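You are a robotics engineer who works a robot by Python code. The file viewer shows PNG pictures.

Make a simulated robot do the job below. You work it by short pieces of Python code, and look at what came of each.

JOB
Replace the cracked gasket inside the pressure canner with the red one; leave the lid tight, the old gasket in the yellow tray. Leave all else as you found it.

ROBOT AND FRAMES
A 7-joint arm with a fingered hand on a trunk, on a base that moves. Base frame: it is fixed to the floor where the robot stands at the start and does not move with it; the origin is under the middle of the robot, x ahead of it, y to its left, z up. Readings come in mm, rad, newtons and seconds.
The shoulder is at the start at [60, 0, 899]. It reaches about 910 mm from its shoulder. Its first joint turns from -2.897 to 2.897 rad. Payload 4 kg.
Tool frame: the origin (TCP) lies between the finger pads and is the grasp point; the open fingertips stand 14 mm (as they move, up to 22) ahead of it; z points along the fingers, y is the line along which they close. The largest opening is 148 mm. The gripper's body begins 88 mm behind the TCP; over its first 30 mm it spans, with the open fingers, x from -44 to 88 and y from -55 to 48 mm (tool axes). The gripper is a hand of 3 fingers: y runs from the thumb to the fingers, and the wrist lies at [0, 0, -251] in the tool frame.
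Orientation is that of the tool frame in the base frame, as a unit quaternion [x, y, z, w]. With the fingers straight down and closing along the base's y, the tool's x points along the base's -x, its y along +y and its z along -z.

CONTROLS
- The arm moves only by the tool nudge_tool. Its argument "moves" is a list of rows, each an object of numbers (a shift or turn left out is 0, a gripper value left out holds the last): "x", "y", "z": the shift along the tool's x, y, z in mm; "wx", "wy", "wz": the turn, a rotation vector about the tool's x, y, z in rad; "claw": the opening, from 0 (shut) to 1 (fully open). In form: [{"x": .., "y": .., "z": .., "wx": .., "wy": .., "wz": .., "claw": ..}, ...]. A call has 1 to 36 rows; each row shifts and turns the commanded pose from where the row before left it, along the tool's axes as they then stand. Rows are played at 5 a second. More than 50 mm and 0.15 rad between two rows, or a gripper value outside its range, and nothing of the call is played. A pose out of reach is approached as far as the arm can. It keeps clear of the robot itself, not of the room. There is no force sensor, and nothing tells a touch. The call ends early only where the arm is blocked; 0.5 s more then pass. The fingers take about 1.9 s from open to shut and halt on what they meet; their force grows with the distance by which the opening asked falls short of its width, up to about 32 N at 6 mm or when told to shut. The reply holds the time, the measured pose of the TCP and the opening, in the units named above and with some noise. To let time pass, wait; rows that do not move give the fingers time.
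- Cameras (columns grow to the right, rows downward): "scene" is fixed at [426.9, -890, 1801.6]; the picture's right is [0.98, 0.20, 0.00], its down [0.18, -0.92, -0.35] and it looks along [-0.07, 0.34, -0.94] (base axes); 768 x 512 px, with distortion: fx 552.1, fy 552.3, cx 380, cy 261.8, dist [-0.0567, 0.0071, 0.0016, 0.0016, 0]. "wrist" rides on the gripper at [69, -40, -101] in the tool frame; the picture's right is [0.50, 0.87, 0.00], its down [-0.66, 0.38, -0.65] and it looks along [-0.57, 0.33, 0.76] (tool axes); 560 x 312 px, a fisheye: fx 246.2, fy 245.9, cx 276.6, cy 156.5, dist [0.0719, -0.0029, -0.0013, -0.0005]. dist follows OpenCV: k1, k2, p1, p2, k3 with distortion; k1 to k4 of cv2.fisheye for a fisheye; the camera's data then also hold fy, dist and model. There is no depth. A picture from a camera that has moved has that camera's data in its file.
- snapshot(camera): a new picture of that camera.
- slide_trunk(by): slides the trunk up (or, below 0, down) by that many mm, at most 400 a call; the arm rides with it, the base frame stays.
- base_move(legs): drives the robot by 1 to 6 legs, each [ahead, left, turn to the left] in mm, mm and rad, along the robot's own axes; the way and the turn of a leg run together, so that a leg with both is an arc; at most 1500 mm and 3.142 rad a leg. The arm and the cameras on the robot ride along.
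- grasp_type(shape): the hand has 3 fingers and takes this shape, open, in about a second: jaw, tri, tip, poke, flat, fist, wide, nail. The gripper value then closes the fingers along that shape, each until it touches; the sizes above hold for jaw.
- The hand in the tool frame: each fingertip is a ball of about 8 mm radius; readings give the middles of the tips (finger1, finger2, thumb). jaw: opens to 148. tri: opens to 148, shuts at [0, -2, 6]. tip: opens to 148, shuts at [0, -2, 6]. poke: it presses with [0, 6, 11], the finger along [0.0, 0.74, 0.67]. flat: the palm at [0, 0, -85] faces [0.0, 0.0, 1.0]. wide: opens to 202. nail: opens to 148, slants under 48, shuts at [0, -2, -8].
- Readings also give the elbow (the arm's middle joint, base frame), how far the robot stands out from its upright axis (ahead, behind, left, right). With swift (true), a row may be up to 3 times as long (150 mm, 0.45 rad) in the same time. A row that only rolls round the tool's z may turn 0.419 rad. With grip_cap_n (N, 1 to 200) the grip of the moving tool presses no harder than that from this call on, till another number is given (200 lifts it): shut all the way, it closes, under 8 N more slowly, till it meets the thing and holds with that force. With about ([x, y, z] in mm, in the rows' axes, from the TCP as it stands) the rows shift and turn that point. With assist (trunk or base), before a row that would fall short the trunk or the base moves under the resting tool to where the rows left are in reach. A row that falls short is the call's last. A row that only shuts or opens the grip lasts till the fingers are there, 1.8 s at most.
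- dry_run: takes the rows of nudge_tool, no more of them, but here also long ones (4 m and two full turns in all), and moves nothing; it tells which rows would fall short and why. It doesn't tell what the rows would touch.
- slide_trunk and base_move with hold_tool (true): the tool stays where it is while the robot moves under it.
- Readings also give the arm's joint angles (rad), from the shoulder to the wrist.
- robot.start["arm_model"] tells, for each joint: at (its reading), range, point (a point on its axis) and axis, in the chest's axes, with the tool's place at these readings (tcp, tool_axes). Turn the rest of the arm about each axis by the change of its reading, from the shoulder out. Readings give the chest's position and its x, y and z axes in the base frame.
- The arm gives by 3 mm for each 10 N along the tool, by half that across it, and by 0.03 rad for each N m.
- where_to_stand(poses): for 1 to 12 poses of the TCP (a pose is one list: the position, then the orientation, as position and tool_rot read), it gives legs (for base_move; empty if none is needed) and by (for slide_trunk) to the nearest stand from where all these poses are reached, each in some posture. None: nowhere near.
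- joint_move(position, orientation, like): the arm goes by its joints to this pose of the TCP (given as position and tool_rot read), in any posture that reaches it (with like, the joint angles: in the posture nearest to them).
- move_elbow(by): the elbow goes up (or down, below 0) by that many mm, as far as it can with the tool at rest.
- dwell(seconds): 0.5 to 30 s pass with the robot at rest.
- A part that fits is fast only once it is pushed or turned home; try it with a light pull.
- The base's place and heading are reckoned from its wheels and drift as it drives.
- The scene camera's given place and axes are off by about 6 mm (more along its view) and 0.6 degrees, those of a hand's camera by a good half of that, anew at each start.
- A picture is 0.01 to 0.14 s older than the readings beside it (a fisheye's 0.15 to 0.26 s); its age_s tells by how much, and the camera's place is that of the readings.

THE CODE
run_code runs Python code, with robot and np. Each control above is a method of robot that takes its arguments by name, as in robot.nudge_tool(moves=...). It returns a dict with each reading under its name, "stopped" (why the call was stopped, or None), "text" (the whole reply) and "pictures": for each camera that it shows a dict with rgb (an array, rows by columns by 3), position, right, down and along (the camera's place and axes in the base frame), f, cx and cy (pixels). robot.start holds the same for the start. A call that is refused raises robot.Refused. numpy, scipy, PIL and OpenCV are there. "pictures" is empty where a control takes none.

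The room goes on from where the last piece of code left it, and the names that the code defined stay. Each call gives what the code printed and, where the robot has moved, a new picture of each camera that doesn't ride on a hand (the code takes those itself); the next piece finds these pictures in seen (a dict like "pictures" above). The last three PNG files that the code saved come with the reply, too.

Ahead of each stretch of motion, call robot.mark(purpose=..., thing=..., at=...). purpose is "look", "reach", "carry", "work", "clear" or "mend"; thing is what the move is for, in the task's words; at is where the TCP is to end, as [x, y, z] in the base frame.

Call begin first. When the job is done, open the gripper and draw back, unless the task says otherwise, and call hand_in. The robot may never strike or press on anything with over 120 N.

Request:
begin()

```text
The code runs in /workdir/runs/start0.
time_s: 0.0
position: [55.1, -392.3, 1123.5]
tool_rot: [0.0, 1.0, 0.0, 0.0]
width: 147.9
shape: jaw
fingertips: [[70.8, 41.2, 5.6], [-70.9, 40.5, 5.4], [1.0, -82.1, 5.9]]
joint angles: [-0.782, -0.391, -1.847, 0.984, -0.417, 2.011, -2.843]
elbow: [-13.6, -121.5, 1207.6]
trunk travel left (down, up): [-334.0, 256.0]
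robot x, y, heading: [2.5, -1.2, 0.001]
stands out: [261.0, 285.0, 334.0, 483.0]
chest position: [-0.1, -0.5, 898.6]
chest axes: [[1.0, 0.0, 0.0001], [0.0, 1.0, 0.0], [-0.0001, 0.0, 1.0]]
at 0 s; pictures: scene
```

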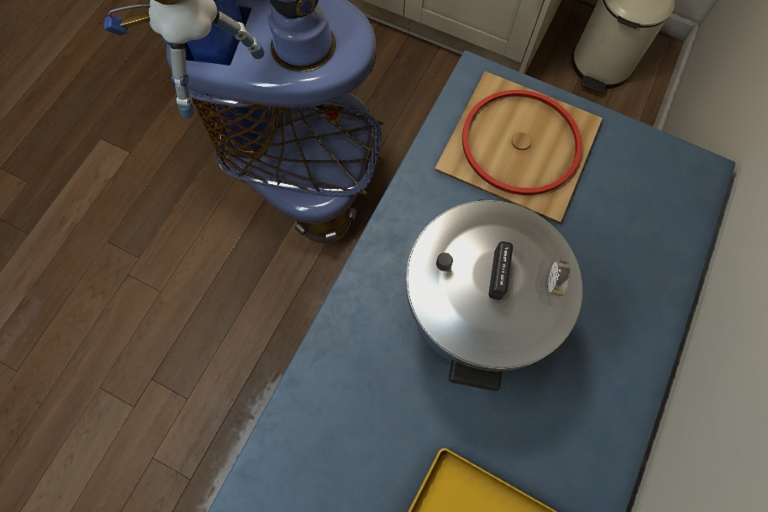

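```python
import numpy as np, cv2
from PIL import Image
s=robot.start
for k,v in s.items():
    if k!='pictures': print(k, v)
for c,p in s['pictures'].items():
    print(c,{k:v for k,v in p.items() if k!='rgb'})
im=Image.fromarray(s['pictures']['scene']['rgb'])
im.crop((380,40,660,420)).resize((1120,1520),Image.LANCZOS).save('a.png')
r=robot.snapshot(camera='wrist')
p=r['pictures']['wrist'];print({k:v for k,v in p.items() if k!='rgb'})
Image.fromarray(p['rgb']).resize((1120,624),Image.LANCZOS).save('w.png')
```

```text
stopped None
text time_s: 0.0
position: [55.1, -392.3, 1123.5]
tool_rot: [0.0, 1.0, 0.0, 0.0]
width: 147.9
shape: jaw
fingertips: [[70.8, 41.2, 5.6], [-70.9, 40.5, 5.4], [1.0, -82.1, 5.9]]
joint angles: [-0.782, -0.391, -1.847, 0.984, -0.417, 2.011, -2.843]
elbow: [-13.6, -121.5, 1207.6]
trunk travel left (down, up): [-334.0, 256.0]
robot x, y, heading: [2.5, -1.2, 0.001]
stands out: [261.0, 285.0, 334.0, 483.0]
chest position: [-0.1, -0.5, 898.6]
chest axes: [[1.0, 0.0, 0.0001], [0.0, 1.0, 0.0], [-0.0001, 0.0, 1.0]]
time_s 0.0
position [55.1, -392.3, 1123.5]
tool_rot [0.0, 1.0, 0.0, 0.0]
width 147.9
shape jaw
fingertips [[70.8, 41.2, 5.6], [-70.9, 40.5, 5.4], [1.0, -82.1, 5.9]]
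joint angles [-0.782, -0.391, -1.847, 0.984, -0.417, 2.011, -2.843]
elbow [-13.6, -121.5, 1207.6]
trunk travel left (down, up) [-334.0, 256.0]
robot x, y, heading [2.5, -1.2, 0.001]
stands out [261.0, 285.0, 334.0, 483.0]
chest position [-0.1, -0.5, 898.6]
chest axes [[1.0, 0.0, 0.0001], [0.0, 1.0, 0.0], [-0.0001, 0.0, 1.0]]
arm_model {'at': [-0.78103, -0.39043, -1.84638, 0.98419, -0.41661, 2.00992, -2.84332], 'range': [[-2.86234, 2.86234], [-1.46608, 2.05949], [-2.56563, 2.56563], [0.03491, 2.56563], [-2.86234, 2.86234], [-2.00713, 2.00713], [-3.00197, 3.00197]], 'point': [[60.1, 0.0, -161.7], [60.1, 0.0, 0.2], [32.8, -27.0, 93.6], [-12.7, -121.6, 307.7], [-3.4, -201.8, 382.0], [55.0, -392.1, 475.5], [55.0, -392.1, 405.5]], 'axis': [[-0.0001, 0.0, -1.0], [-0.7041, 0.7101, 0.0], [-0.2702, -0.2679, 0.9248], [0.8235, 0.4333, 0.3661], [0.2659, -0.865, 0.4256], [0.9559, 0.2938, -0.0001], [0.0001, -0.0005, -1.0]], 'slides': [False, False, False, False, False, False, False], 'tcp': [55.0, -392.2, 224.9], 'tool_axes': [[-1.0, 0.0001, -0.0001], [0.0001, 1.0, -0.0005], [0.0001, -0.0005, -1.0]]}
scene {'position': array([ 426.9, -890. , 1801.6]), 'right': array([0.9804, 0.1973, 0.    ]), 'down': array([ 0.1847, -0.9178, -0.3515]), 'along': array([-0.0693,  0.3446, -0.9362]), 'f': 552.1, 'cx': 380.0, 'cy': 261.8, 'fy': 552.3, 'dist': array([-0.0567,  0.0071,  0.0016,  0.0016,  0.    ]), 'model': 'radial', 'age_s': 0.035}
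wrist {'position': array([ -14. , -431.4, 1223.8]), 'right': array([-0.4995,  0.8663, -0.001 ]), 'down': array([0.6544, 0.378 , 0.6548]), 'along': array([ 0.5676,  0.3265, -0.7557]), 'f': 246.2, 'cx': 276.6, 'cy': 156.5, 'fy': 245.9, 'dist': array([ 0.0719, -0.0029, -0.0013, -0.0005]), 'model': 'fisheye', 'age_s': 0.254}
{'position': array([ -14. , -431.4, 1223.8]), 'right': array([-0.4995,  0.8663, -0.001 ]), 'down': array([0.6544, 0.378 , 0.6548]), 'along': array([ 0.5676,  0.3265, -0.7557]), 'f': 246.2, 'cx': 276.6, 'cy': 156.5, 'fy': 245.9, 'dist': array([ 0.0719, -0.0029, -0.0013, -0.0005]), 'model': 'fisheye', 'age_s': 0.254}
at 0 s; pictures: a.png, w.png
```

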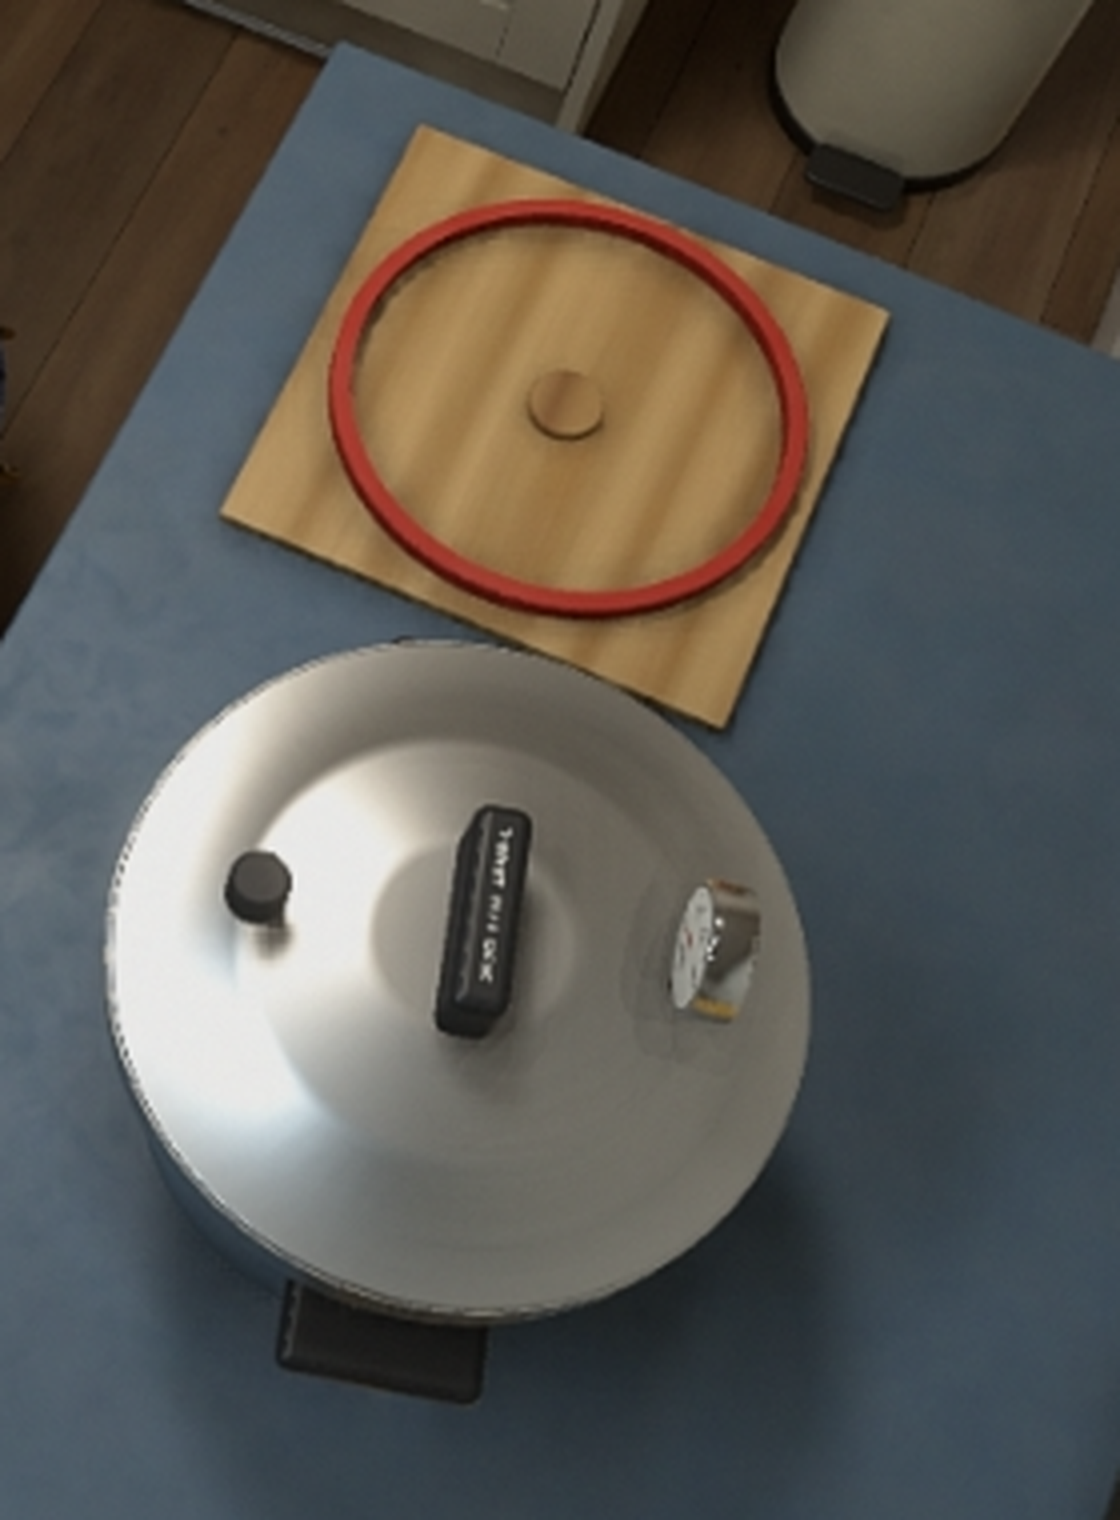

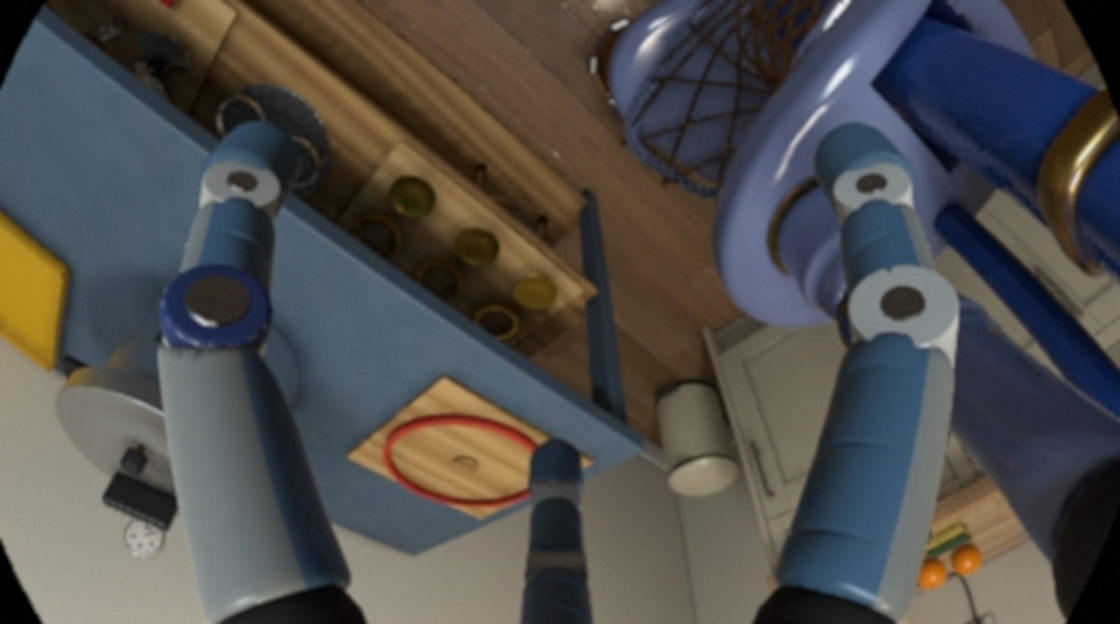

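```python
from scipy.spatial.transform import Rotation as Rot
from scipy.optimize import least_squares
np.set_printoptions(precision=1,suppress=True,linewidth=160)
def Kof(c): return np.array([[c['f'],0,c['cx']],[0,c['fy'],c['cy']],[0,0,1.]])
def Rof(c): return np.array([c['right'],c['down'],c['along']])
def proj(c,P):
    P=np.atleast_2d(np.array(P,float)); Q=(P-c['position'])@Rof(c).T
    if c['model']=='fisheye':
        r=np.hypot(Q[:,0],Q[:,1]); th=np.arctan2(r,Q[:,2]); k=c['dist']
        td=th*(1+k[0]*th**2+k[1]*th**4+k[2]*th**6+k[3]*th**8)
        s=td/np.maximum(r,1e-9)
        return np.c_[c['f']*Q[:,0]*s+c['cx'],c['fy']*Q[:,1]*s+c['cy']]
    return cv2.projectPoints(Q.reshape(-1,1,3),np.zeros(3),np.zeros(3),Kof(c),np.array(c['dist'],float))[0].reshape(-1,2)
def ray(c,uv):
    uv=np.atleast_2d(np.array(uv,float))
    if c['model']=='fisheye':
        x=(uv[:,0]-c['cx'])/c['f'];y=(uv[:,1]-c['cy'])/c['fy'];td=np.hypot(x,y);th=td.copy();k=c['dist']
        for _ in range(20):
            f=th*(1+k[0]*th**2+k[1]*th**4+k[2]*th**6+k[3]*th**8)-td
            th-=f/(1+3*k[0]*th**2+5*k[1]*th**4+7*k[2]*th**6+9*k[3]*th**8)
        s=np.sin(th)/np.maximum(td,1e-9); d=np.c_[x*s,y*s,np.cos(th)]
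    else:
        n=cv2.undistortPoints(uv.reshape(-1,1,2),Kof(c),np.array(c['dist'],float)).reshape(-1,2); d=np.c_[n,np.ones(len(n))]
    d=d@Rof(c); return d/np.linalg.norm(d,axis=1)[:,None]
def atz(c,uv,z):
    d=ray(c,uv); return c['position']+d*((z-c['position'][2])/d[:,2])[:,None]
def tri(obs):
    A=np.zeros((3,3));b=np.zeros(3)
    for c,uv in obs:
        d=ray(c,uv)[0];M=np.eye(3)-np.outer(d,d);A+=M;b+=M@c['position']
    P=np.linalg.solve(A,b)
    return P,[ (proj(c,P)[0]-uv) for c,uv in obs]
def crop(c,box,k,name,pts=None,grid=True,gamma=1):
    x0,y0,x1,y1=box
    a=c['rgb'][y0:y1,x0:x1]
    if gamma!=1: a=(255*(a/255.)**gamma).astype(np.uint8)
    a=cv2.resize(np.ascontiguousarray(a),None,fx=k,fy=k,interpolation=cv2.INTER_CUBIC)
    if grid:
        st=10 if k>=6 else 20
        for x in range((x0+st-1)//st*st,x1,st):
            X=int((x-x0+.5)*k);cv2.line(a,(X,0),(X,8),(0,255,0),1);cv2.putText(a,str(x),(X-12,20),0,.38,(0,255,0),1)
        for y in range((y0+st-1)//st*st,y1,st):
            Y=int((y-y0+.5)*k);cv2.line(a,(0,Y),(8,Y),(0,255,0),1);cv2.putText(a,str(y),(10,Y+4),0,.38,(0,255,0),1)
    if pts is not None:
        for u,v in pts: cv2.circle(a,(int((u-x0+.5)*k),int((v-y0+.5)*k)),1,(255,0,255),-1)
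    Image.fromarray(a).save(name)
S0=s['pictures']['scene'];W0=p
crop(W0,(0,90,340,300),4,'w.png')
crop(S0,(400,190,600,400),6,'a.png')
crop(S0,(400,40,640,240),5,'b.png')
```

```text
at 0 s; pictures: w.png, a.png, b.png
```

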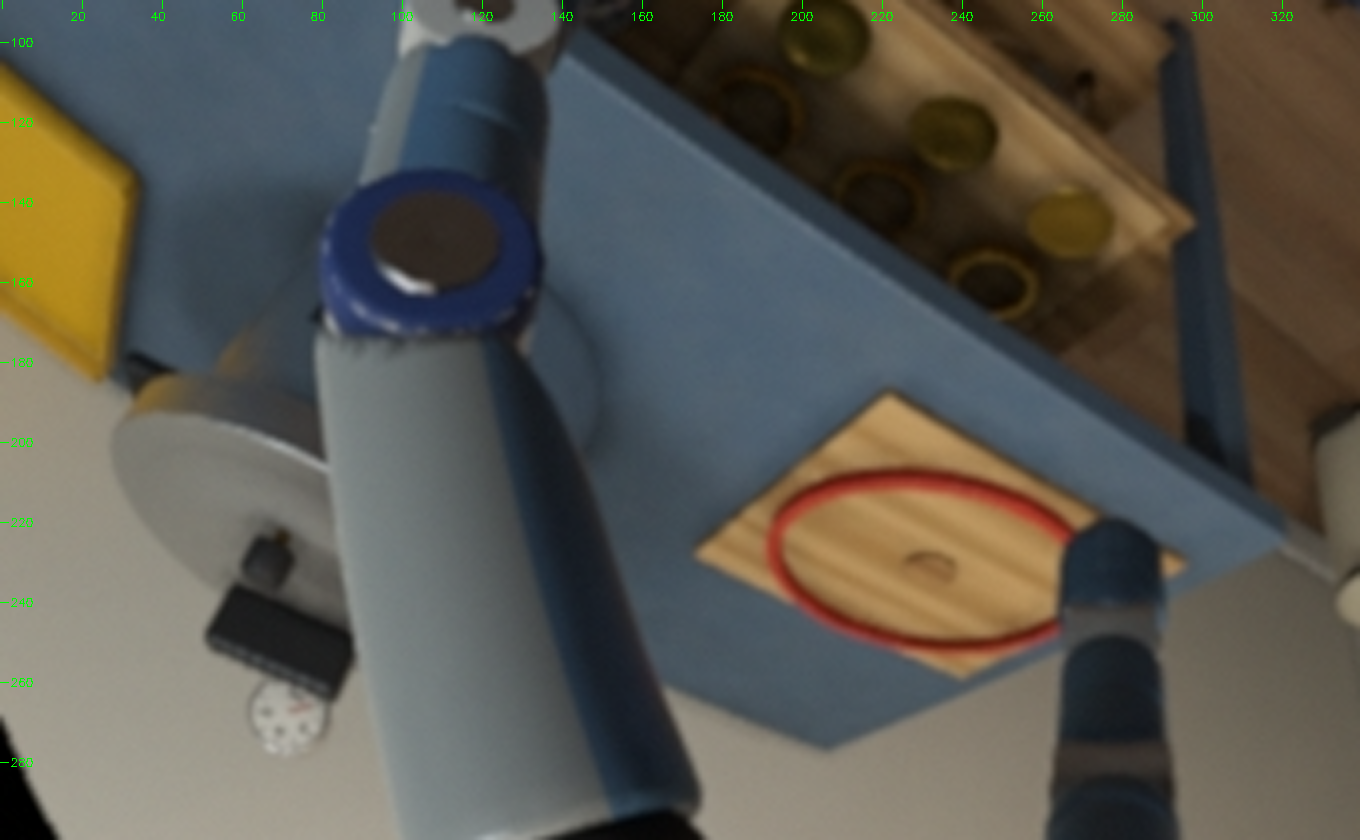

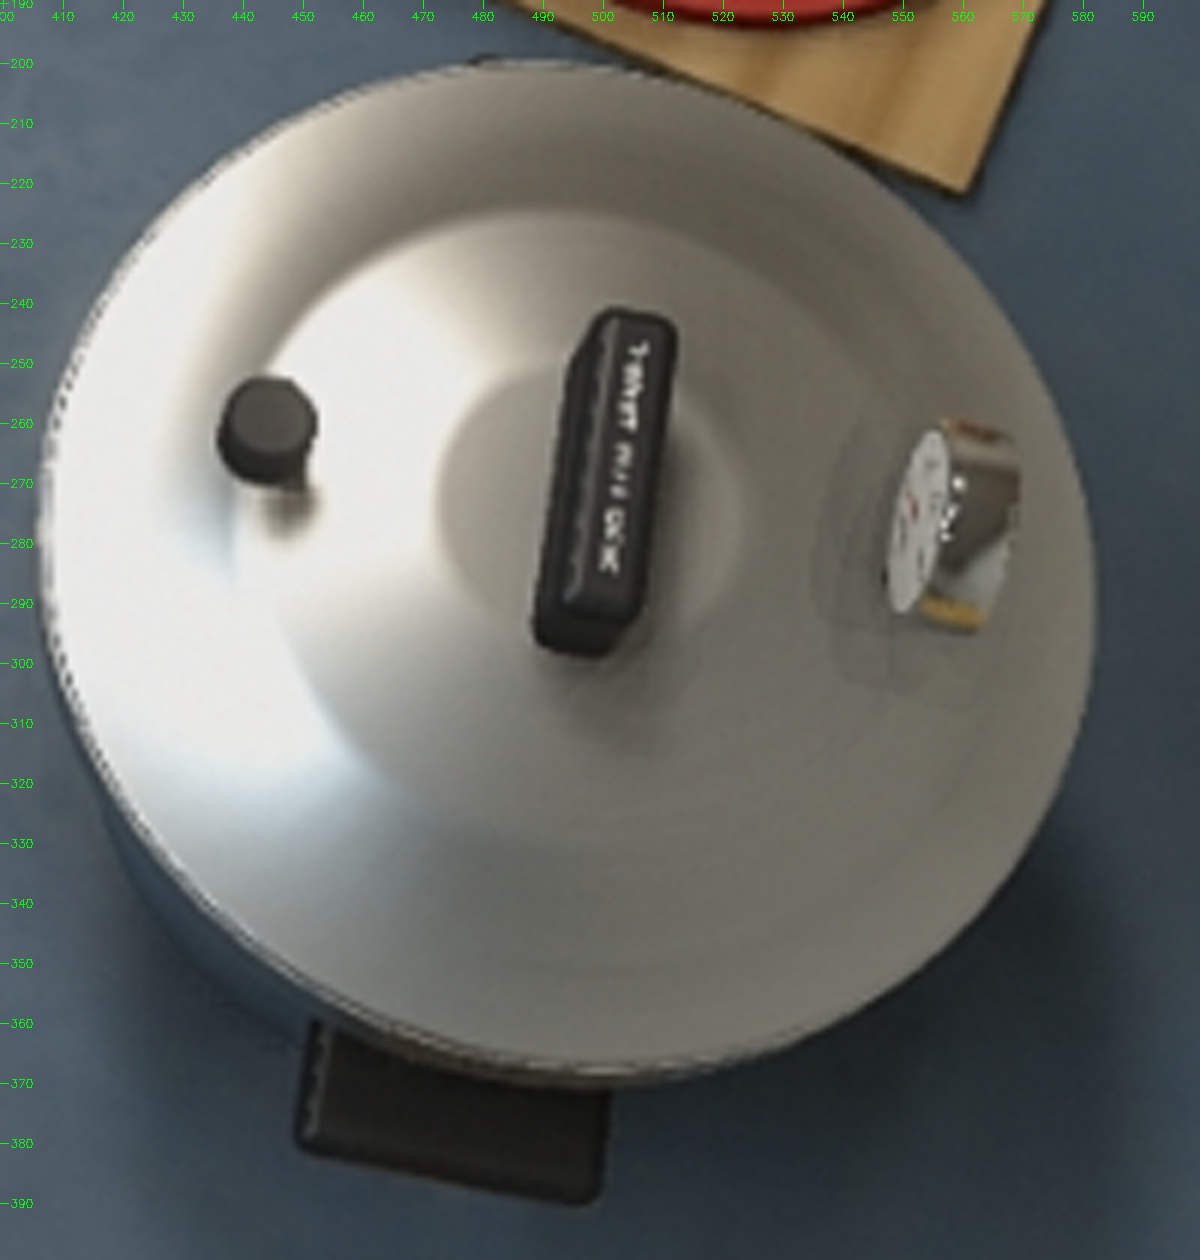

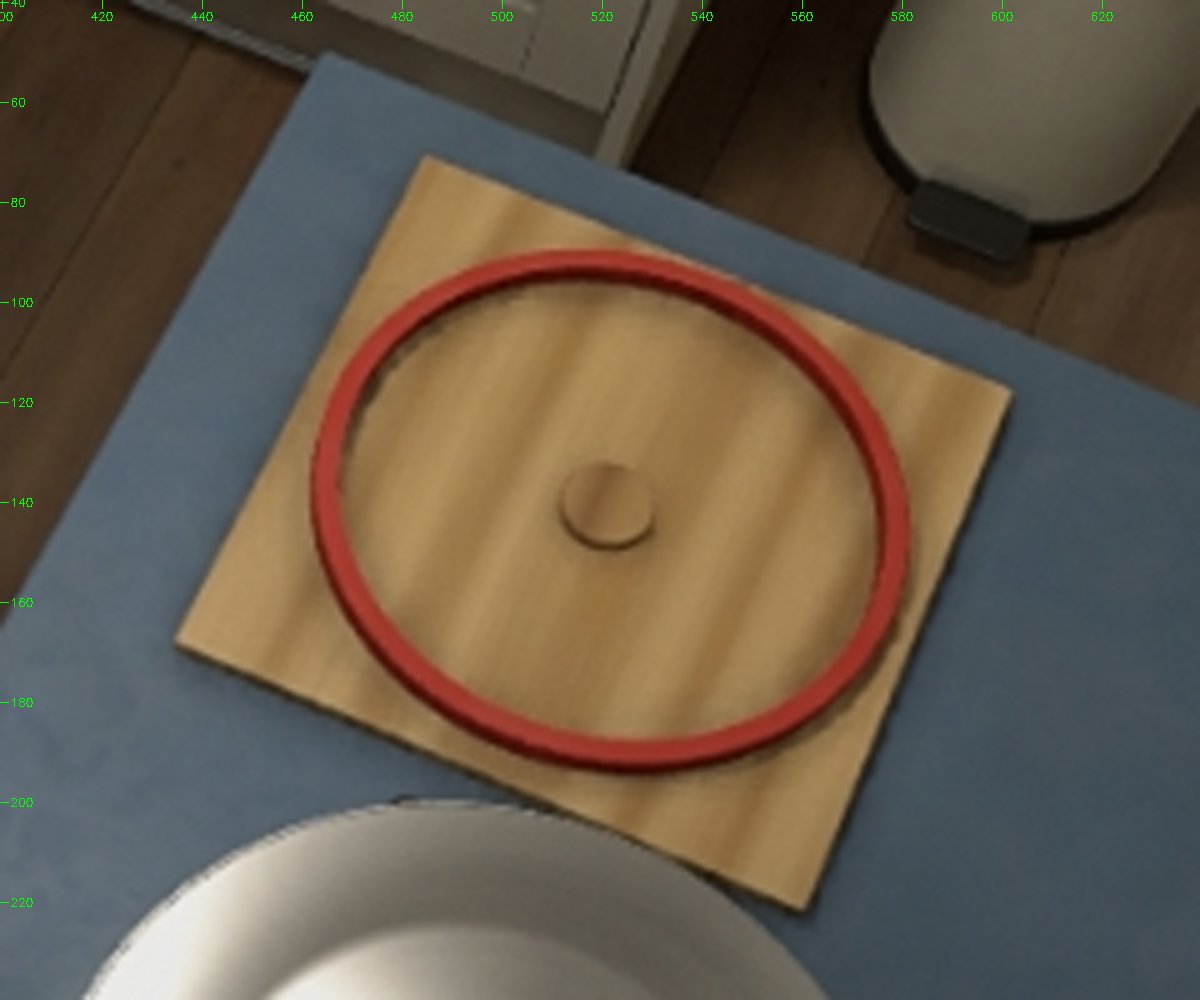

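```python
pairs={'b1':((484.8,70.5),(296,230.5)),'b2':((602,118),(240,258.5)),'b3':((560.5,221),(173.3,227.3)),'b4':((434.7,167.5),(221.8,187)),
'c1':((464.5,50),(321,224)),'c2':((735,161),(206,276.5)),'knob':((521,140.5),(232,231.5)),
'tray':((443,449),(34,133.5)),'gauge':((552.5,276),(71.5,268)),'weight':((444.5,259),(65,234)),'h_near':((499.5,291),(51.5,249)),'h_far':((505.5,242.5),(83,263.5))}
for k,(a,b) in pairs.items():
    P,e=tri([(S0,a),(W0,b)]);print(k,P,e)
crop(S0,(480,230,530,310),14,'a.png',grid=False)
im=Image.open('a.png').rotate(90,expand=True);im.save('a.png')
crop(S0,(380,400,640,512),5,'b.png')
```

```text
b1 [490.  -71.5 845.4] [array([-0.5,  3.2]), array([1.6, 1.7])]
b2 [ 744.6 -138.3  844.5] [array([-0.5,  2.1]), array([0.8, 0.9])]
b3 [ 677.4 -391.   842.3] [array([-1.,  2.]), array([0.9, 1.1])]
b4 [ 421.7 -325.7  843.4] [array([-1.1,  2.4]), array([1.4, 1.8])]
c1 [440.  -16.7 835.3] [array([-0.3,  3.5]), array([1.8, 1.8])]
c2 [1025.8 -178.2  833.9] [array([-1. ,  2.8]), array([0.9, 1.1])]
knob [ 583.  -232.4  849.3] [array([-0.8,  2.5]), array([1.1, 1.4])]
tray [ 522.6 -841.5  836. ] [array([-0.8,  0.7]), array([0.4, 0.6])]
gauge [ 613.1 -597.  1074.8] [array([-0.5,  0.9]), array([0.4, 0.5])]
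weight [ 461.5 -595.2 1058. ] [array([-0.6,  0.9]), array([0.5, 0.7])]
h_near [ 542.6 -633.5 1072.6] [array([-0.9,  1.4]), array([0.7, 0.9])]
h_far [ 542.4 -559.7 1073.7] [array([-0.6,  1.2]), array([0.6, 0.8])]
at 0 s; pictures: a.png, b.png
```

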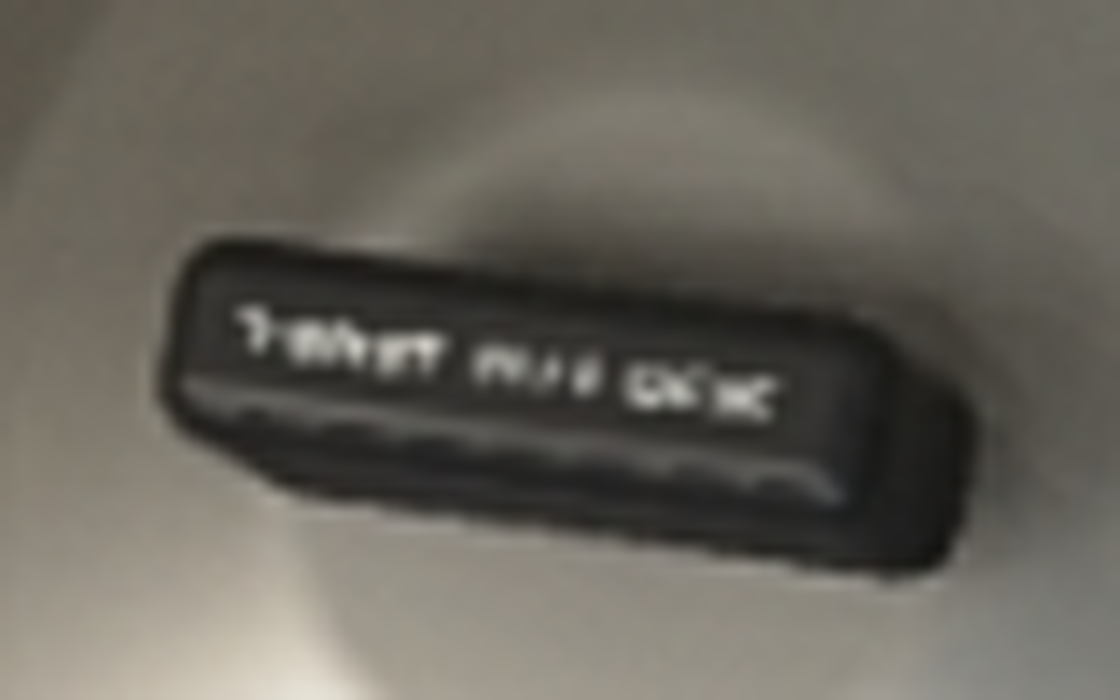

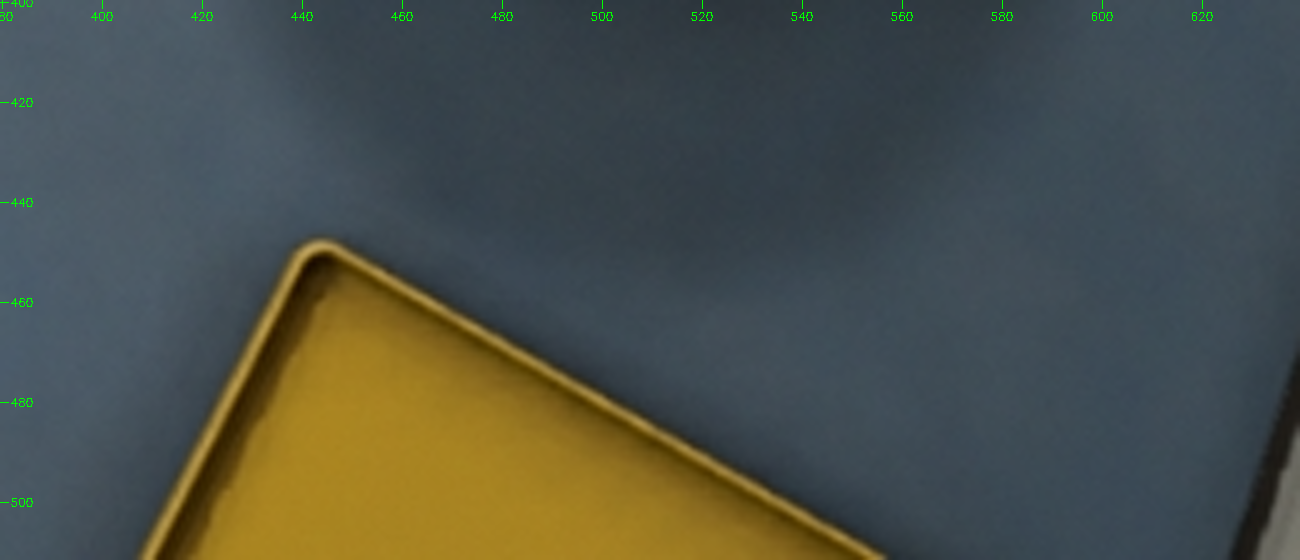

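```python
am=s['arm_model']
def fk(q,full=False):
    R=np.eye(3);t=np.zeros(3);pts=[]
    for i in range(7):
        a=np.array(am['axis'][i]);a/=np.linalg.norm(a);p_=np.array(am['point'][i])
        pts.append(R@p_+t)
        Ri=Rot.from_rotvec(a*(q[i]-am['at'][i])).as_matrix()
        t=R@(p_-Ri@p_)+t;R=R@Ri
    P=R@np.array(am['tcp'])+t; T=R@np.array(am['tool_axes']).T
    return (P,T,pts) if full else (P,T)
def Rdown(yaw):  # yaw = azimuth of tool y (deg)
    a=np.radians(yaw);y=np.array([np.cos(a),np.sin(a),0]);z=np.array([0,0,-1.]);return np.c_[np.cross(y,z),y,z]
rng=np.array(am['range'])
def ik(P,T,chest,head,q0,w=0.5):
    Rc=Rot.from_euler('z',head).as_matrix();Pc=Rc.T@(np.array(P,float)-chest);Tc=Rc.T@T
    def f(q):
        p_,t_=fk(q);return np.r_[p_-Pc,300*Rot.from_matrix(t_@Tc.T).as_rotvec(),w*(q-q0)]
    r=least_squares(f,np.clip(q0,rng[:,0]+1e-3,rng[:,1]-1e-3),bounds=(rng[:,0],rng[:,1]));return r.x,np.linalg.norm(r.fun[:6])
def circfit(P):
    A=np.c_[2*P[:,0],2*P[:,1],np.ones(len(P))];x=np.linalg.lstsq(A,(P[:,:2]**2).sum(1),rcond=None)[0]
    r=np.sqrt(x[2]+x[0]**2+x[1]**2);return x[:2],r,np.std(np.hypot(*(P[:,:2]-x[:2]).T))
lid=np.array([(45,540),(110,320),(250,150),(400,78),(540,60),(700,92),(850,170),(1000,330),(1075,480),(1095,620),(1060,800),(950,950),(800,1035),(600,1072),(400,1025),(230,920),(100,750)])/6+[400,190]-.5
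for z in (990,1000,1010,1020): print(z,circfit(atz(S0,lid,z)))
wl=np.array([(112,450),(130,420),(180,413),(250,428),(325,465),(130,510),(170,555),(215,588)])/4+[0,90]-.5
for z in (990,1000,1010,1020):
    c_,r_,_=circfit(atz(S0,lid,z));print(z,np.hypot(*(atz(W0,wl,z)[:,:2]-c_).T)-r_)
rgb=S0['rgb'].astype(int);m=(rgb[...,0]>120)&(rgb[...,0]>2.2*rgb[...,1]);m[:, :440]=0;m[220:]=0
v,u=np.nonzero(m);P=atz(S0,np.c_[u,v],853);c_,r_,sd=circfit(P);print('ring',c_,r_,sd,np.percentile(np.hypot(*(P[:,:2]-c_).T),[2,98]))
print('edge',atz(S0,[(464.5,50),(380,199),(300,345),(209,511)],834))
print('leg',atz(W0,[(293,95)],0))
print('tray',atz(S0,[(443,448),(408,511),(556,511)],850))
print('floor',atz(S0,[(0,0),(0,511),(200,511),(0,250)],0))
print('pot handle',atz(S0,[(449,381),(499,390)],960))
```

```text
990 (array([ 547.5, -585. ]), np.float64(136.22963609881407), np.float64(1.6163813492602206))
1000 (array([ 546. , -588.8]), np.float64(134.55110435782316), np.float64(1.596465364178169))
1010 (array([ 544.5, -592.5]), np.float64(132.8725726168306), np.float64(1.576549379096084))
1020 (array([ 543. , -596.3]), np.float64(131.19404087584059), np.float64(1.5566333940140296))
990 [ 36.5  11.7 -13.4 -32.7 -50.9  68.4  77.8  72.8]
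1000 [ 19.3   3.8 -10.7 -20.1 -31.2  42.   47.8  41.5]
1010 [  5.9   0.7  -3.4  -4.5 -10.3  17.4  18.5  10.3]
1020 [ -2.6   2.9   8.1  13.4  11.3  -4.6  -9.5 -20.3]
ring [ 584.5 -224.2] 116.05709309285379 2.565325990494806 [111.5 120.3]
edge [[  439.5    -5.7   834. ]
 [  329.4  -405.1   834. ]
 [  247.   -716.5   834. ]
 [  167.7 -1011.9   834. ]]
leg [[473.1 -48.    0. ]]
tray [[ 522.1 -839.3  850. ]
 [ 483.1 -945.   850. ]
 [ 714.8 -899.9  850. ]]
floor [[-1625.2   667.1     0. ]
 [ -695.7 -1260.7     0. ]
 [  -82.5 -1122.7     0. ]
 [-1066.5  -452.3     0. ]]
pot handle [[ 504.5 -748.   960. ]
 [ 580.5 -746.6  960. ]]
at 0 s; pictures: none, as the robot has not moved
```

```python
np.set_printoptions(precision=2)
B=np.array([-38,-585.]);hd=-0.266
chest=np.array([B[0],B[1],898.6+200])
for name,P,yaw,q0 in [('above',(543,-596,1160),180,[-.6,.3,.8,1.1,.3,1.7,2.8]),('handle',(543,-596,1055),180,[-.6,.3,.8,1.1,.3,1.7,2.8]),('turned',(543,-596,1055),90,[-.3,.5,0,1.1,0,1.5,-1.5]),
  ('put',(350,-870,900),90,[.3,.5,0,1.1,0,1.5,-2]),('old',(428,-594,1000),0,[-.3,.5,0,1.1,0,1.5,0]),('tray',(515,-947,860),-35,[.3,.9,0,1.1,0,1.2,0]),('red',(488,-289,850),34,[-.8,.9,0,1.1,0,1.2,0])]:
    q,e=ik(P,Rdown(yaw),chest,hd,np.array(q0,float));print(name,q,round(e,1))
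print(atz(S0,[(320,240),(355,215),(382,140)],40))
def quat(T): return Rot.from_matrix(T).as_quat().tolist()
print(robot.where_to_stand(poses=[[543,-596,1055]+quat(Rdown(180)),[515,-947,860]+quat(Rdown(-35)),[488,-289,850]+quat(Rdown(34)),[350,-870,900]+quat(Rdown(90))])['text'])
```

```text
above [-0.55  0.56 -0.49  1.04  0.25  1.6   3.  ] 0.0
handle [-0.53  0.57 -0.4   1.34  0.22  1.28  3.  ] 0.0
turned [-0.27  0.54  0.    1.34 -0.    1.26 -1.56] 0.0
put [ 0.44  0.5   0.03  1.96 -0.02  0.69 -2.24] 0.0
old [-0.29  0.27 -0.01  1.93  0.    0.94  0.01] 0.0
tray [ 0.34  1.02 -0.01  1.08  0.01  1.04 -0.  ] 0.0
red [-0.85  0.91  0.01  1.34 -0.01  0.89  0.  ] 0.0
[[  76.79 -203.51   40.  ]
 [ 175.37  -86.32   40.  ]
 [ 207.92  235.61   40.  ]]
legs: [[0.0, -600.0, 0.0]]
by: 200.0
at 0 s; pictures: scene
```

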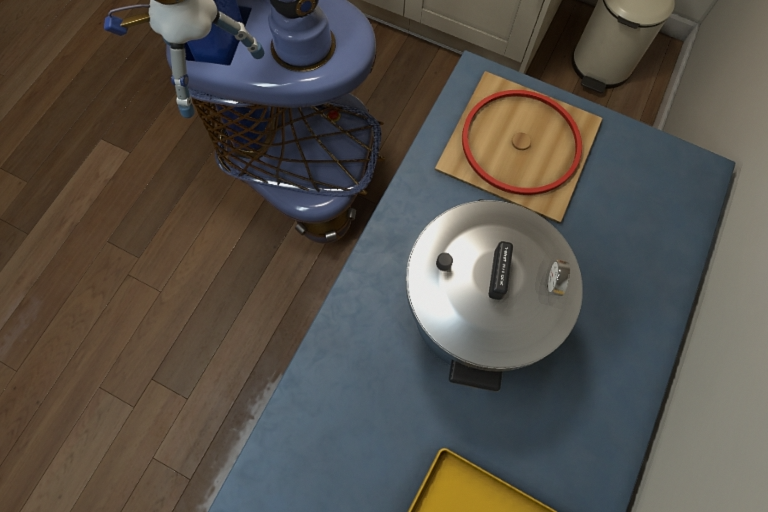

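```python
def show(r):
    print({k:r[k] for k in ('time_s','position','width','joint angles','stopped')}, 'yaw %.2f tilt'%yawof(r), np.degrees(Tof(r)[:2,2]))
def Tof(r): return Rot.from_quat(r['tool_rot']).as_matrix()
def yawof(r):
    T=Tof(r);return np.degrees(np.arctan2(T[1,1],T[0,1]))
th=-0.266;d=np.array([-38-2.5,-585+1.2])
M=np.array([[np.sin(th),-(1-np.cos(th))],[1-np.cos(th),np.sin(th)]])/th
leg=np.linalg.solve(M,d);print(leg)
robot.mark(purpose='reach',thing='pressure canner lid',at=[543,-596,1160])
r=robot.slide_trunk(by=200);show(r)
r=robot.base_move(legs=[[float(leg[0]),float(leg[1]),th]]);print(r['text'])
W1=robot.snapshot(camera='wrist')['pictures']['wrist']
crop(W1,(0,0,560,312),2,'w.png')
```

```text
[  37.38 -585.74]
{'time_s': 2.9, 'position': [54.1, -393.1, 1322.6], 'width': 147.9, 'joint angles': [-0.784, -0.393, -1.845, 0.979, -0.421, 2.014, -2.841], 'stopped': None} yaw 90.00 tilt [0. 0.]
time_s: 7.4
position: [-87.3, -961.9, 1323.2]
tool_rot: [0.134, 0.991, 0.0, 0.0]
width: 147.9
shape: jaw
fingertips: [[70.8, 41.2, 5.6], [-70.9, 40.5, 5.4], [1.0, -82.1, 5.9]]
joint angles: [-0.785, -0.393, -1.845, 0.977, -0.421, 2.016, -2.841]
elbow: [-78.8, -684.5, 1404.7]
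trunk travel left (down, up): [-533.0, 57.0]
robot x, y, heading: [-36.4, -565.6, -0.272]
stands out: [261.0, 293.0, 334.0, 483.0]
chest position: [-35.6, -569.8, 1098.6]
chest axes: [[0.9635, -0.2677, 0.0], [0.2677, 0.9635, 0.0], [0.0, 0.0, 1.0]]
at 7 s; pictures: scene, w.png
```

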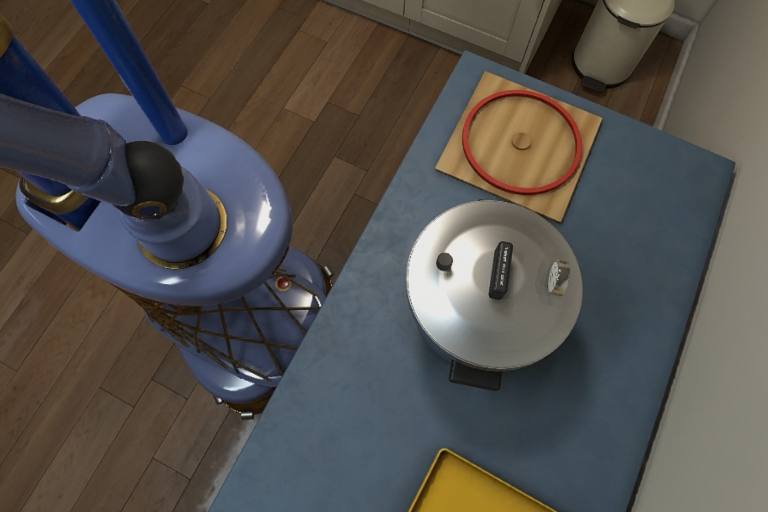

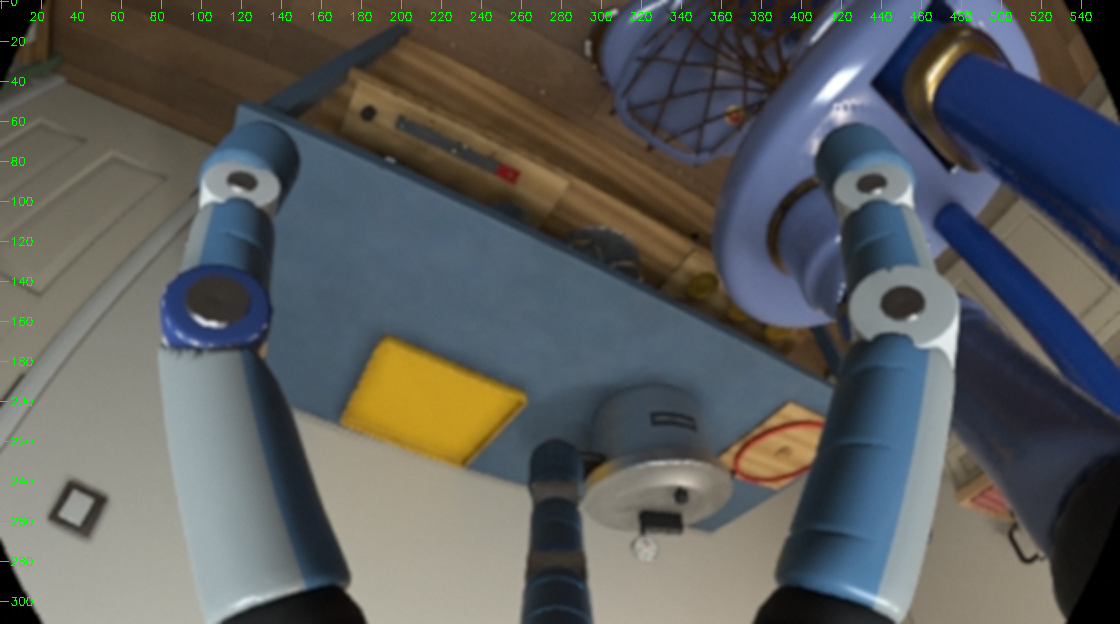

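```python
S1=seen['scene']
crop(W1,(160,155,420,295),5,'w.png')
crop(W1,(280,180,380,290),11,'a.png')
```

```text
at 7 s; pictures: w.png, a.png
```

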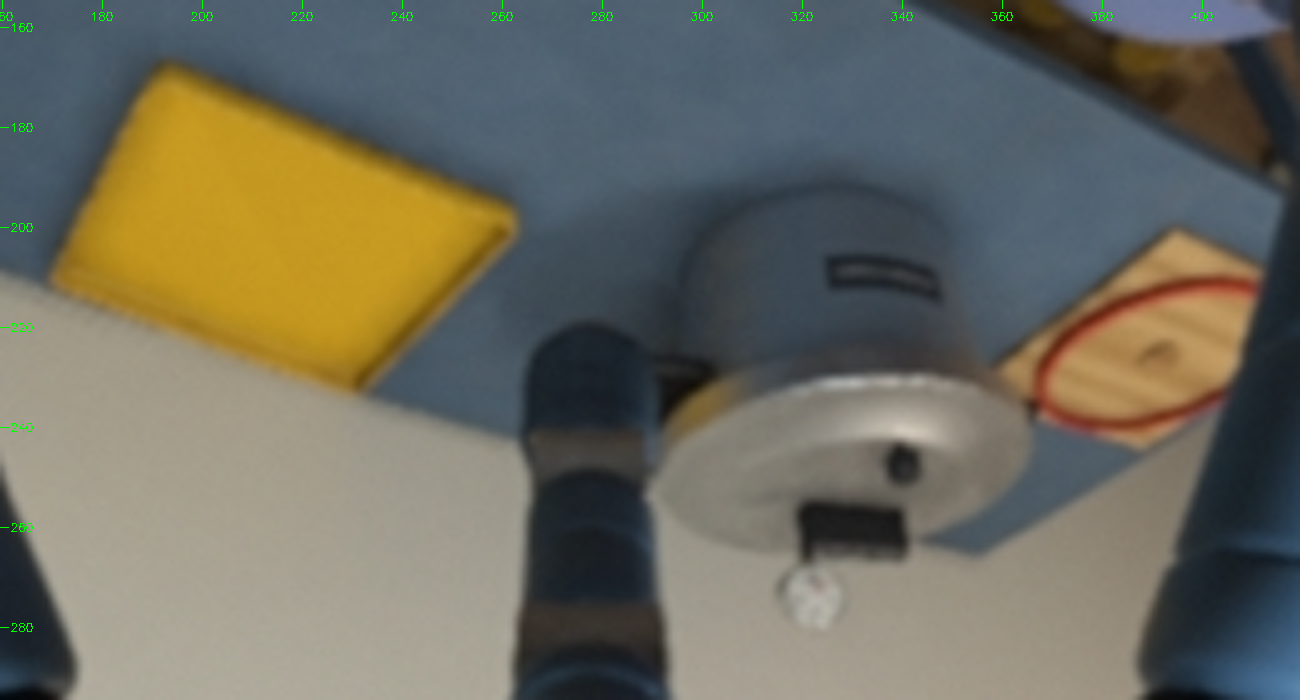

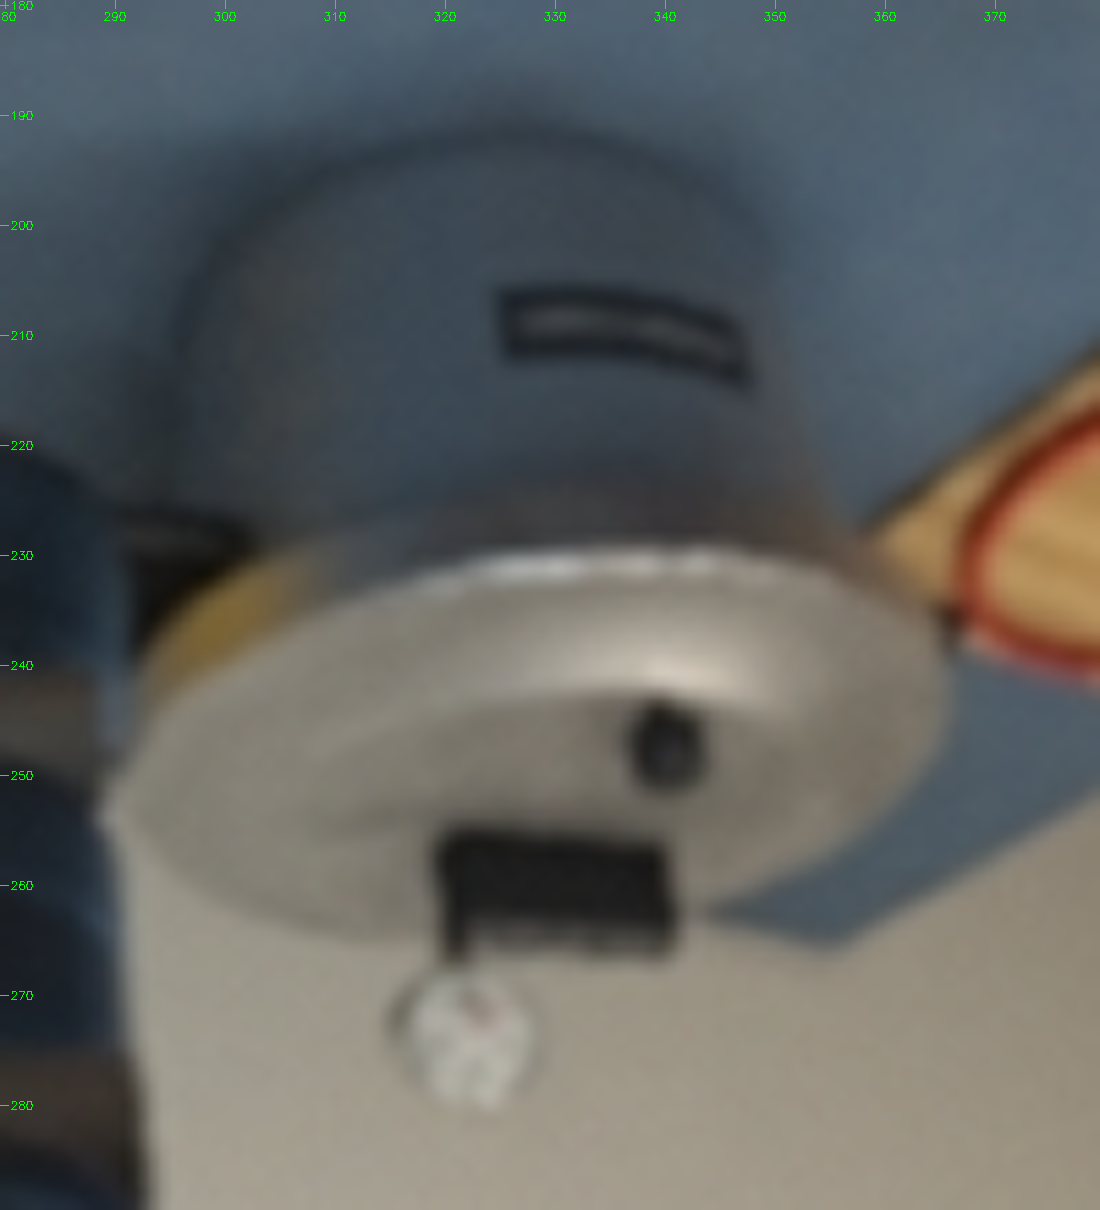

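```python
pairs={'b4':((434.7,167.5),(395,200.5)),'b2':((602,118),(387.5,244.5)),'c2':((735,161),(355,266)),'knob':((521,140.5),(391.5,226)),
'tray':((443,448),(263,200)),'gauge':((552.5,276),(322.3,274)),'weight':((444.5,259),(340.3,249)),'h_near':((499.5,291),(321,265)),'h_far':((505.5,242.5),(340.5,265.3))}
for k,(a,b) in pairs.items():
    P,e=tri([(S0,a),(W1,b)]);print(k,P,e)
tr=atz(W1,[(263,200),(192,169.5),(169.5,212.5),(231,233.5)],850);print(tr,tr.mean(0))
chest=np.array(r['chest position']);hd=r['robot x, y, heading'][2]
for q0 in ([-.6,.5,.6,1.1,-.3,1.7,2.8],[-.6,.5,-.6,1.1,.3,1.7,2.8],[0,.5,.6,1.1,-.3,1.7,2.8],[-.8,.6,-1.,1.1,.5,1.7,2.8]):
    q,e=ik((543,-596,1140),Rdown(180),chest,hd,np.array(q0));print(q,e,fk(q,True)[2][3])
```

```text
b4 [ 426.33 -329.32  844.16] [array([0.98, 4.23]), array([2.08, 0.46])]
b2 [ 745.18 -152.08  853.05] [array([0.97, 5.19]), array([2.03, 0.54])]
c2 [1023.65 -191.02  843.23] [array([0.86, 5.58]), array([1.92, 0.48])]
knob [ 586.59 -238.8   852.02] [array([0.99, 4.68]), array([2.03, 0.5 ])]
tray [ 522.64 -847.56  856.55] [array([-0.04,  5.11]), array([2.22, 0.22])]
gauge [ 613.49 -606.07 1082.23] [array([0.76, 5.27]), array([2.05, 0.4 ])]
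weight [ 464.71 -602.56 1058.89] [array([0.88, 5.77]), array([2.61, 0.54])]
h_near [ 544.16 -640.7  1080.26] [array([0.65, 4.81]), array([2.  , 0.37])]
h_far [ 544.63 -566.74 1077.  ] [array([0.83, 5.07]), array([2.12, 0.46])]
[[  531.43  -854.03   850.  ]
 [  441.09 -1117.45   850.  ]
 [  724.91 -1212.73   850.  ]
 [  801.61  -941.     850.  ]] [  624.76 -1031.3    850.  ]
[-0.48  0.53 -0.39  1.13  0.19  1.52  3.  ] 0.003707299914587468 [243.34  80.36 273.35]
[-0.61  0.57 -0.63  1.13  0.32  1.54  2.92] 0.00028733554593227345 [241.16 101.15 267.84]
[-0.48  0.53 -0.39  1.13  0.19  1.52  3.  ] 0.0050818758869081385 [243.34  80.36 273.35]
[-0.78  0.67 -0.98  1.13  0.54  1.6   2.8 ] 0.00013491296055103734 [241.45 135.21 252.15]
at 7 s; pictures: none, as the robot has not moved
```

```python
qa=np.array(r['joint angles'])
qb,e=ik((545,-602,1155),Rdown(180),chest,hd,np.array([-.7,.62,-.8,1.1,.43,1.57,2.86]));print(qb,e)
Rc=Rot.from_euler('z',hd).as_matrix()
path=np.array([Rc@fk(qa+(qb-qa)*t)[0]+chest for t in np.linspace(0,1,11)]);print(path)
if path[:,2].min()>1150:
    robot.mark(purpose='reach',thing='pressure canner lid handle',at=[545,-602,1155])
    r=robot.joint_move(position=[545,-602,1155],orientation=quat(Rdown(180)),like=qb.tolist());show(r)
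    W2=robot.snapshot(camera='wrist')['pictures']['wrist']
    crop(W2,(0,0,560,312),2,'w.png')
```

```text
[-0.67  0.62 -0.8   1.06  0.43  1.62  2.86] 0.00020147048562040745
[[ -88.23 -962.14 1324.73]
 [ -17.53 -956.87 1358.31]
 [  58.11 -942.76 1382.87]
 [ 136.48 -920.08 1396.32]
 [ 215.   -889.47 1397.21]
 [ 290.9  -851.89 1384.85]
 [ 361.39 -808.51 1359.35]
 [ 423.91 -760.58 1321.65]
 [ 476.3  -709.4  1273.43]
 [ 516.96 -656.17 1216.99]
 [ 545.   -602.   1155.  ]]
{'time_s': 12.8, 'position': [546.0, -600.9, 1155.0], 'width': 147.9, 'joint angles': [-0.686, 0.628, -0.845, 1.059, 0.456, 1.621, 2.841], 'stopped': None} yaw -180.00 tilt [ 0.16 -0.16]
at 13 s; pictures: scene, w.png
```

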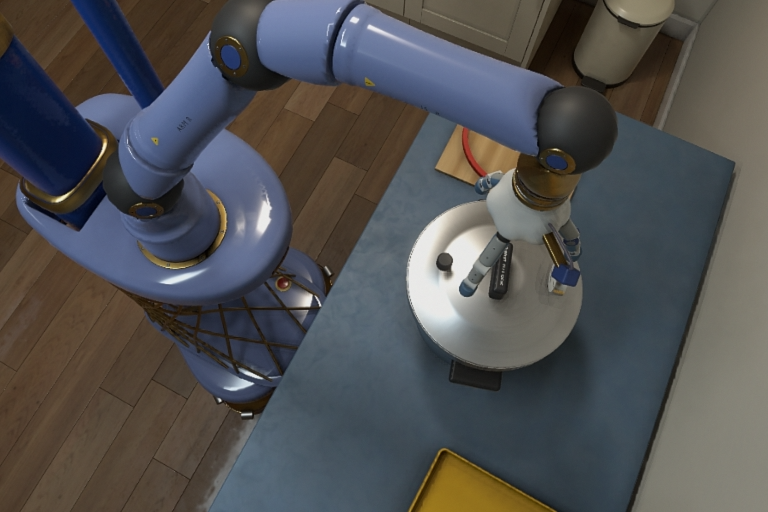

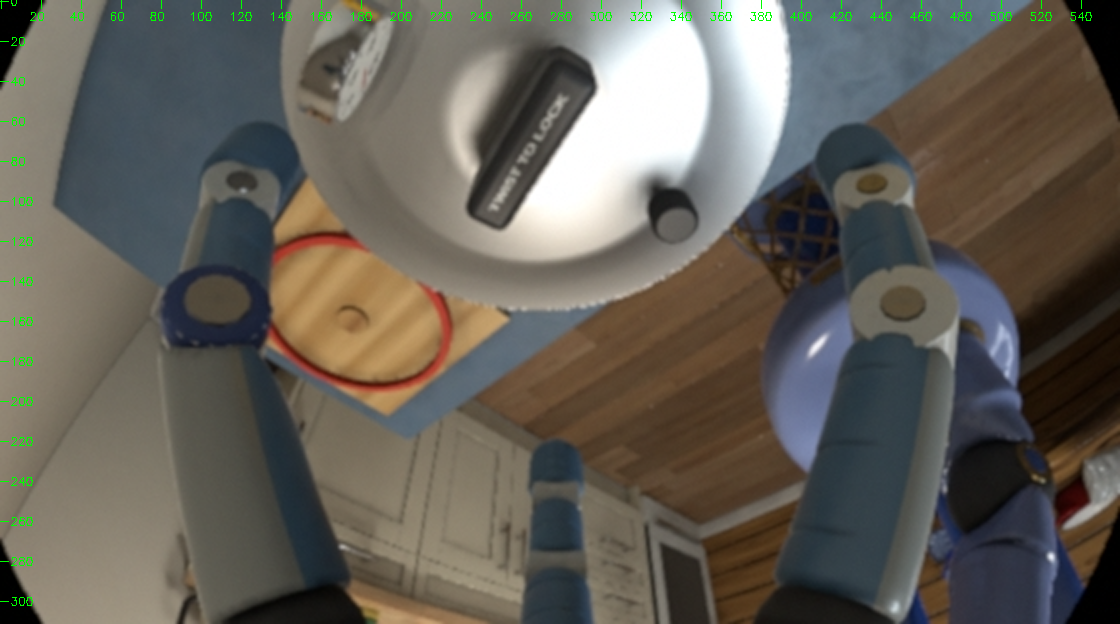

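```python
S2=seen['scene'];r2=r
crop(W2,(130,0,400,225),5,'w.png')
crop(S2,(440,150,600,310),7,'a.png')
T=Tof(r);tips=np.array(r['fingertips'])@T.T+r['position']
print(proj(S2,tips),proj(W2,tips),proj(S2,W2['position']))
s0=robot.start;print(proj(S0,np.array(s0['fingertips'])@Tof(s0).T+s0['position']))
crop(S0,(90,0,290,130),6,'b.png',pts=proj(S0,np.array(s0['fingertips'])@Tof(s0).T+s0['position']))
```

```text
[[476.85 296.91]
 [491.85 196.46]
 [580.44 263.52]] [[422.42  72.66]
 [275.37 224.13]
 [130.26  69.41]] [[568.78 278.78]]
[[173.07  49.46]
 [258.45  62.53]
 [189.21 120.55]]
at 13 s; pictures: w.png, a.png, b.png
```

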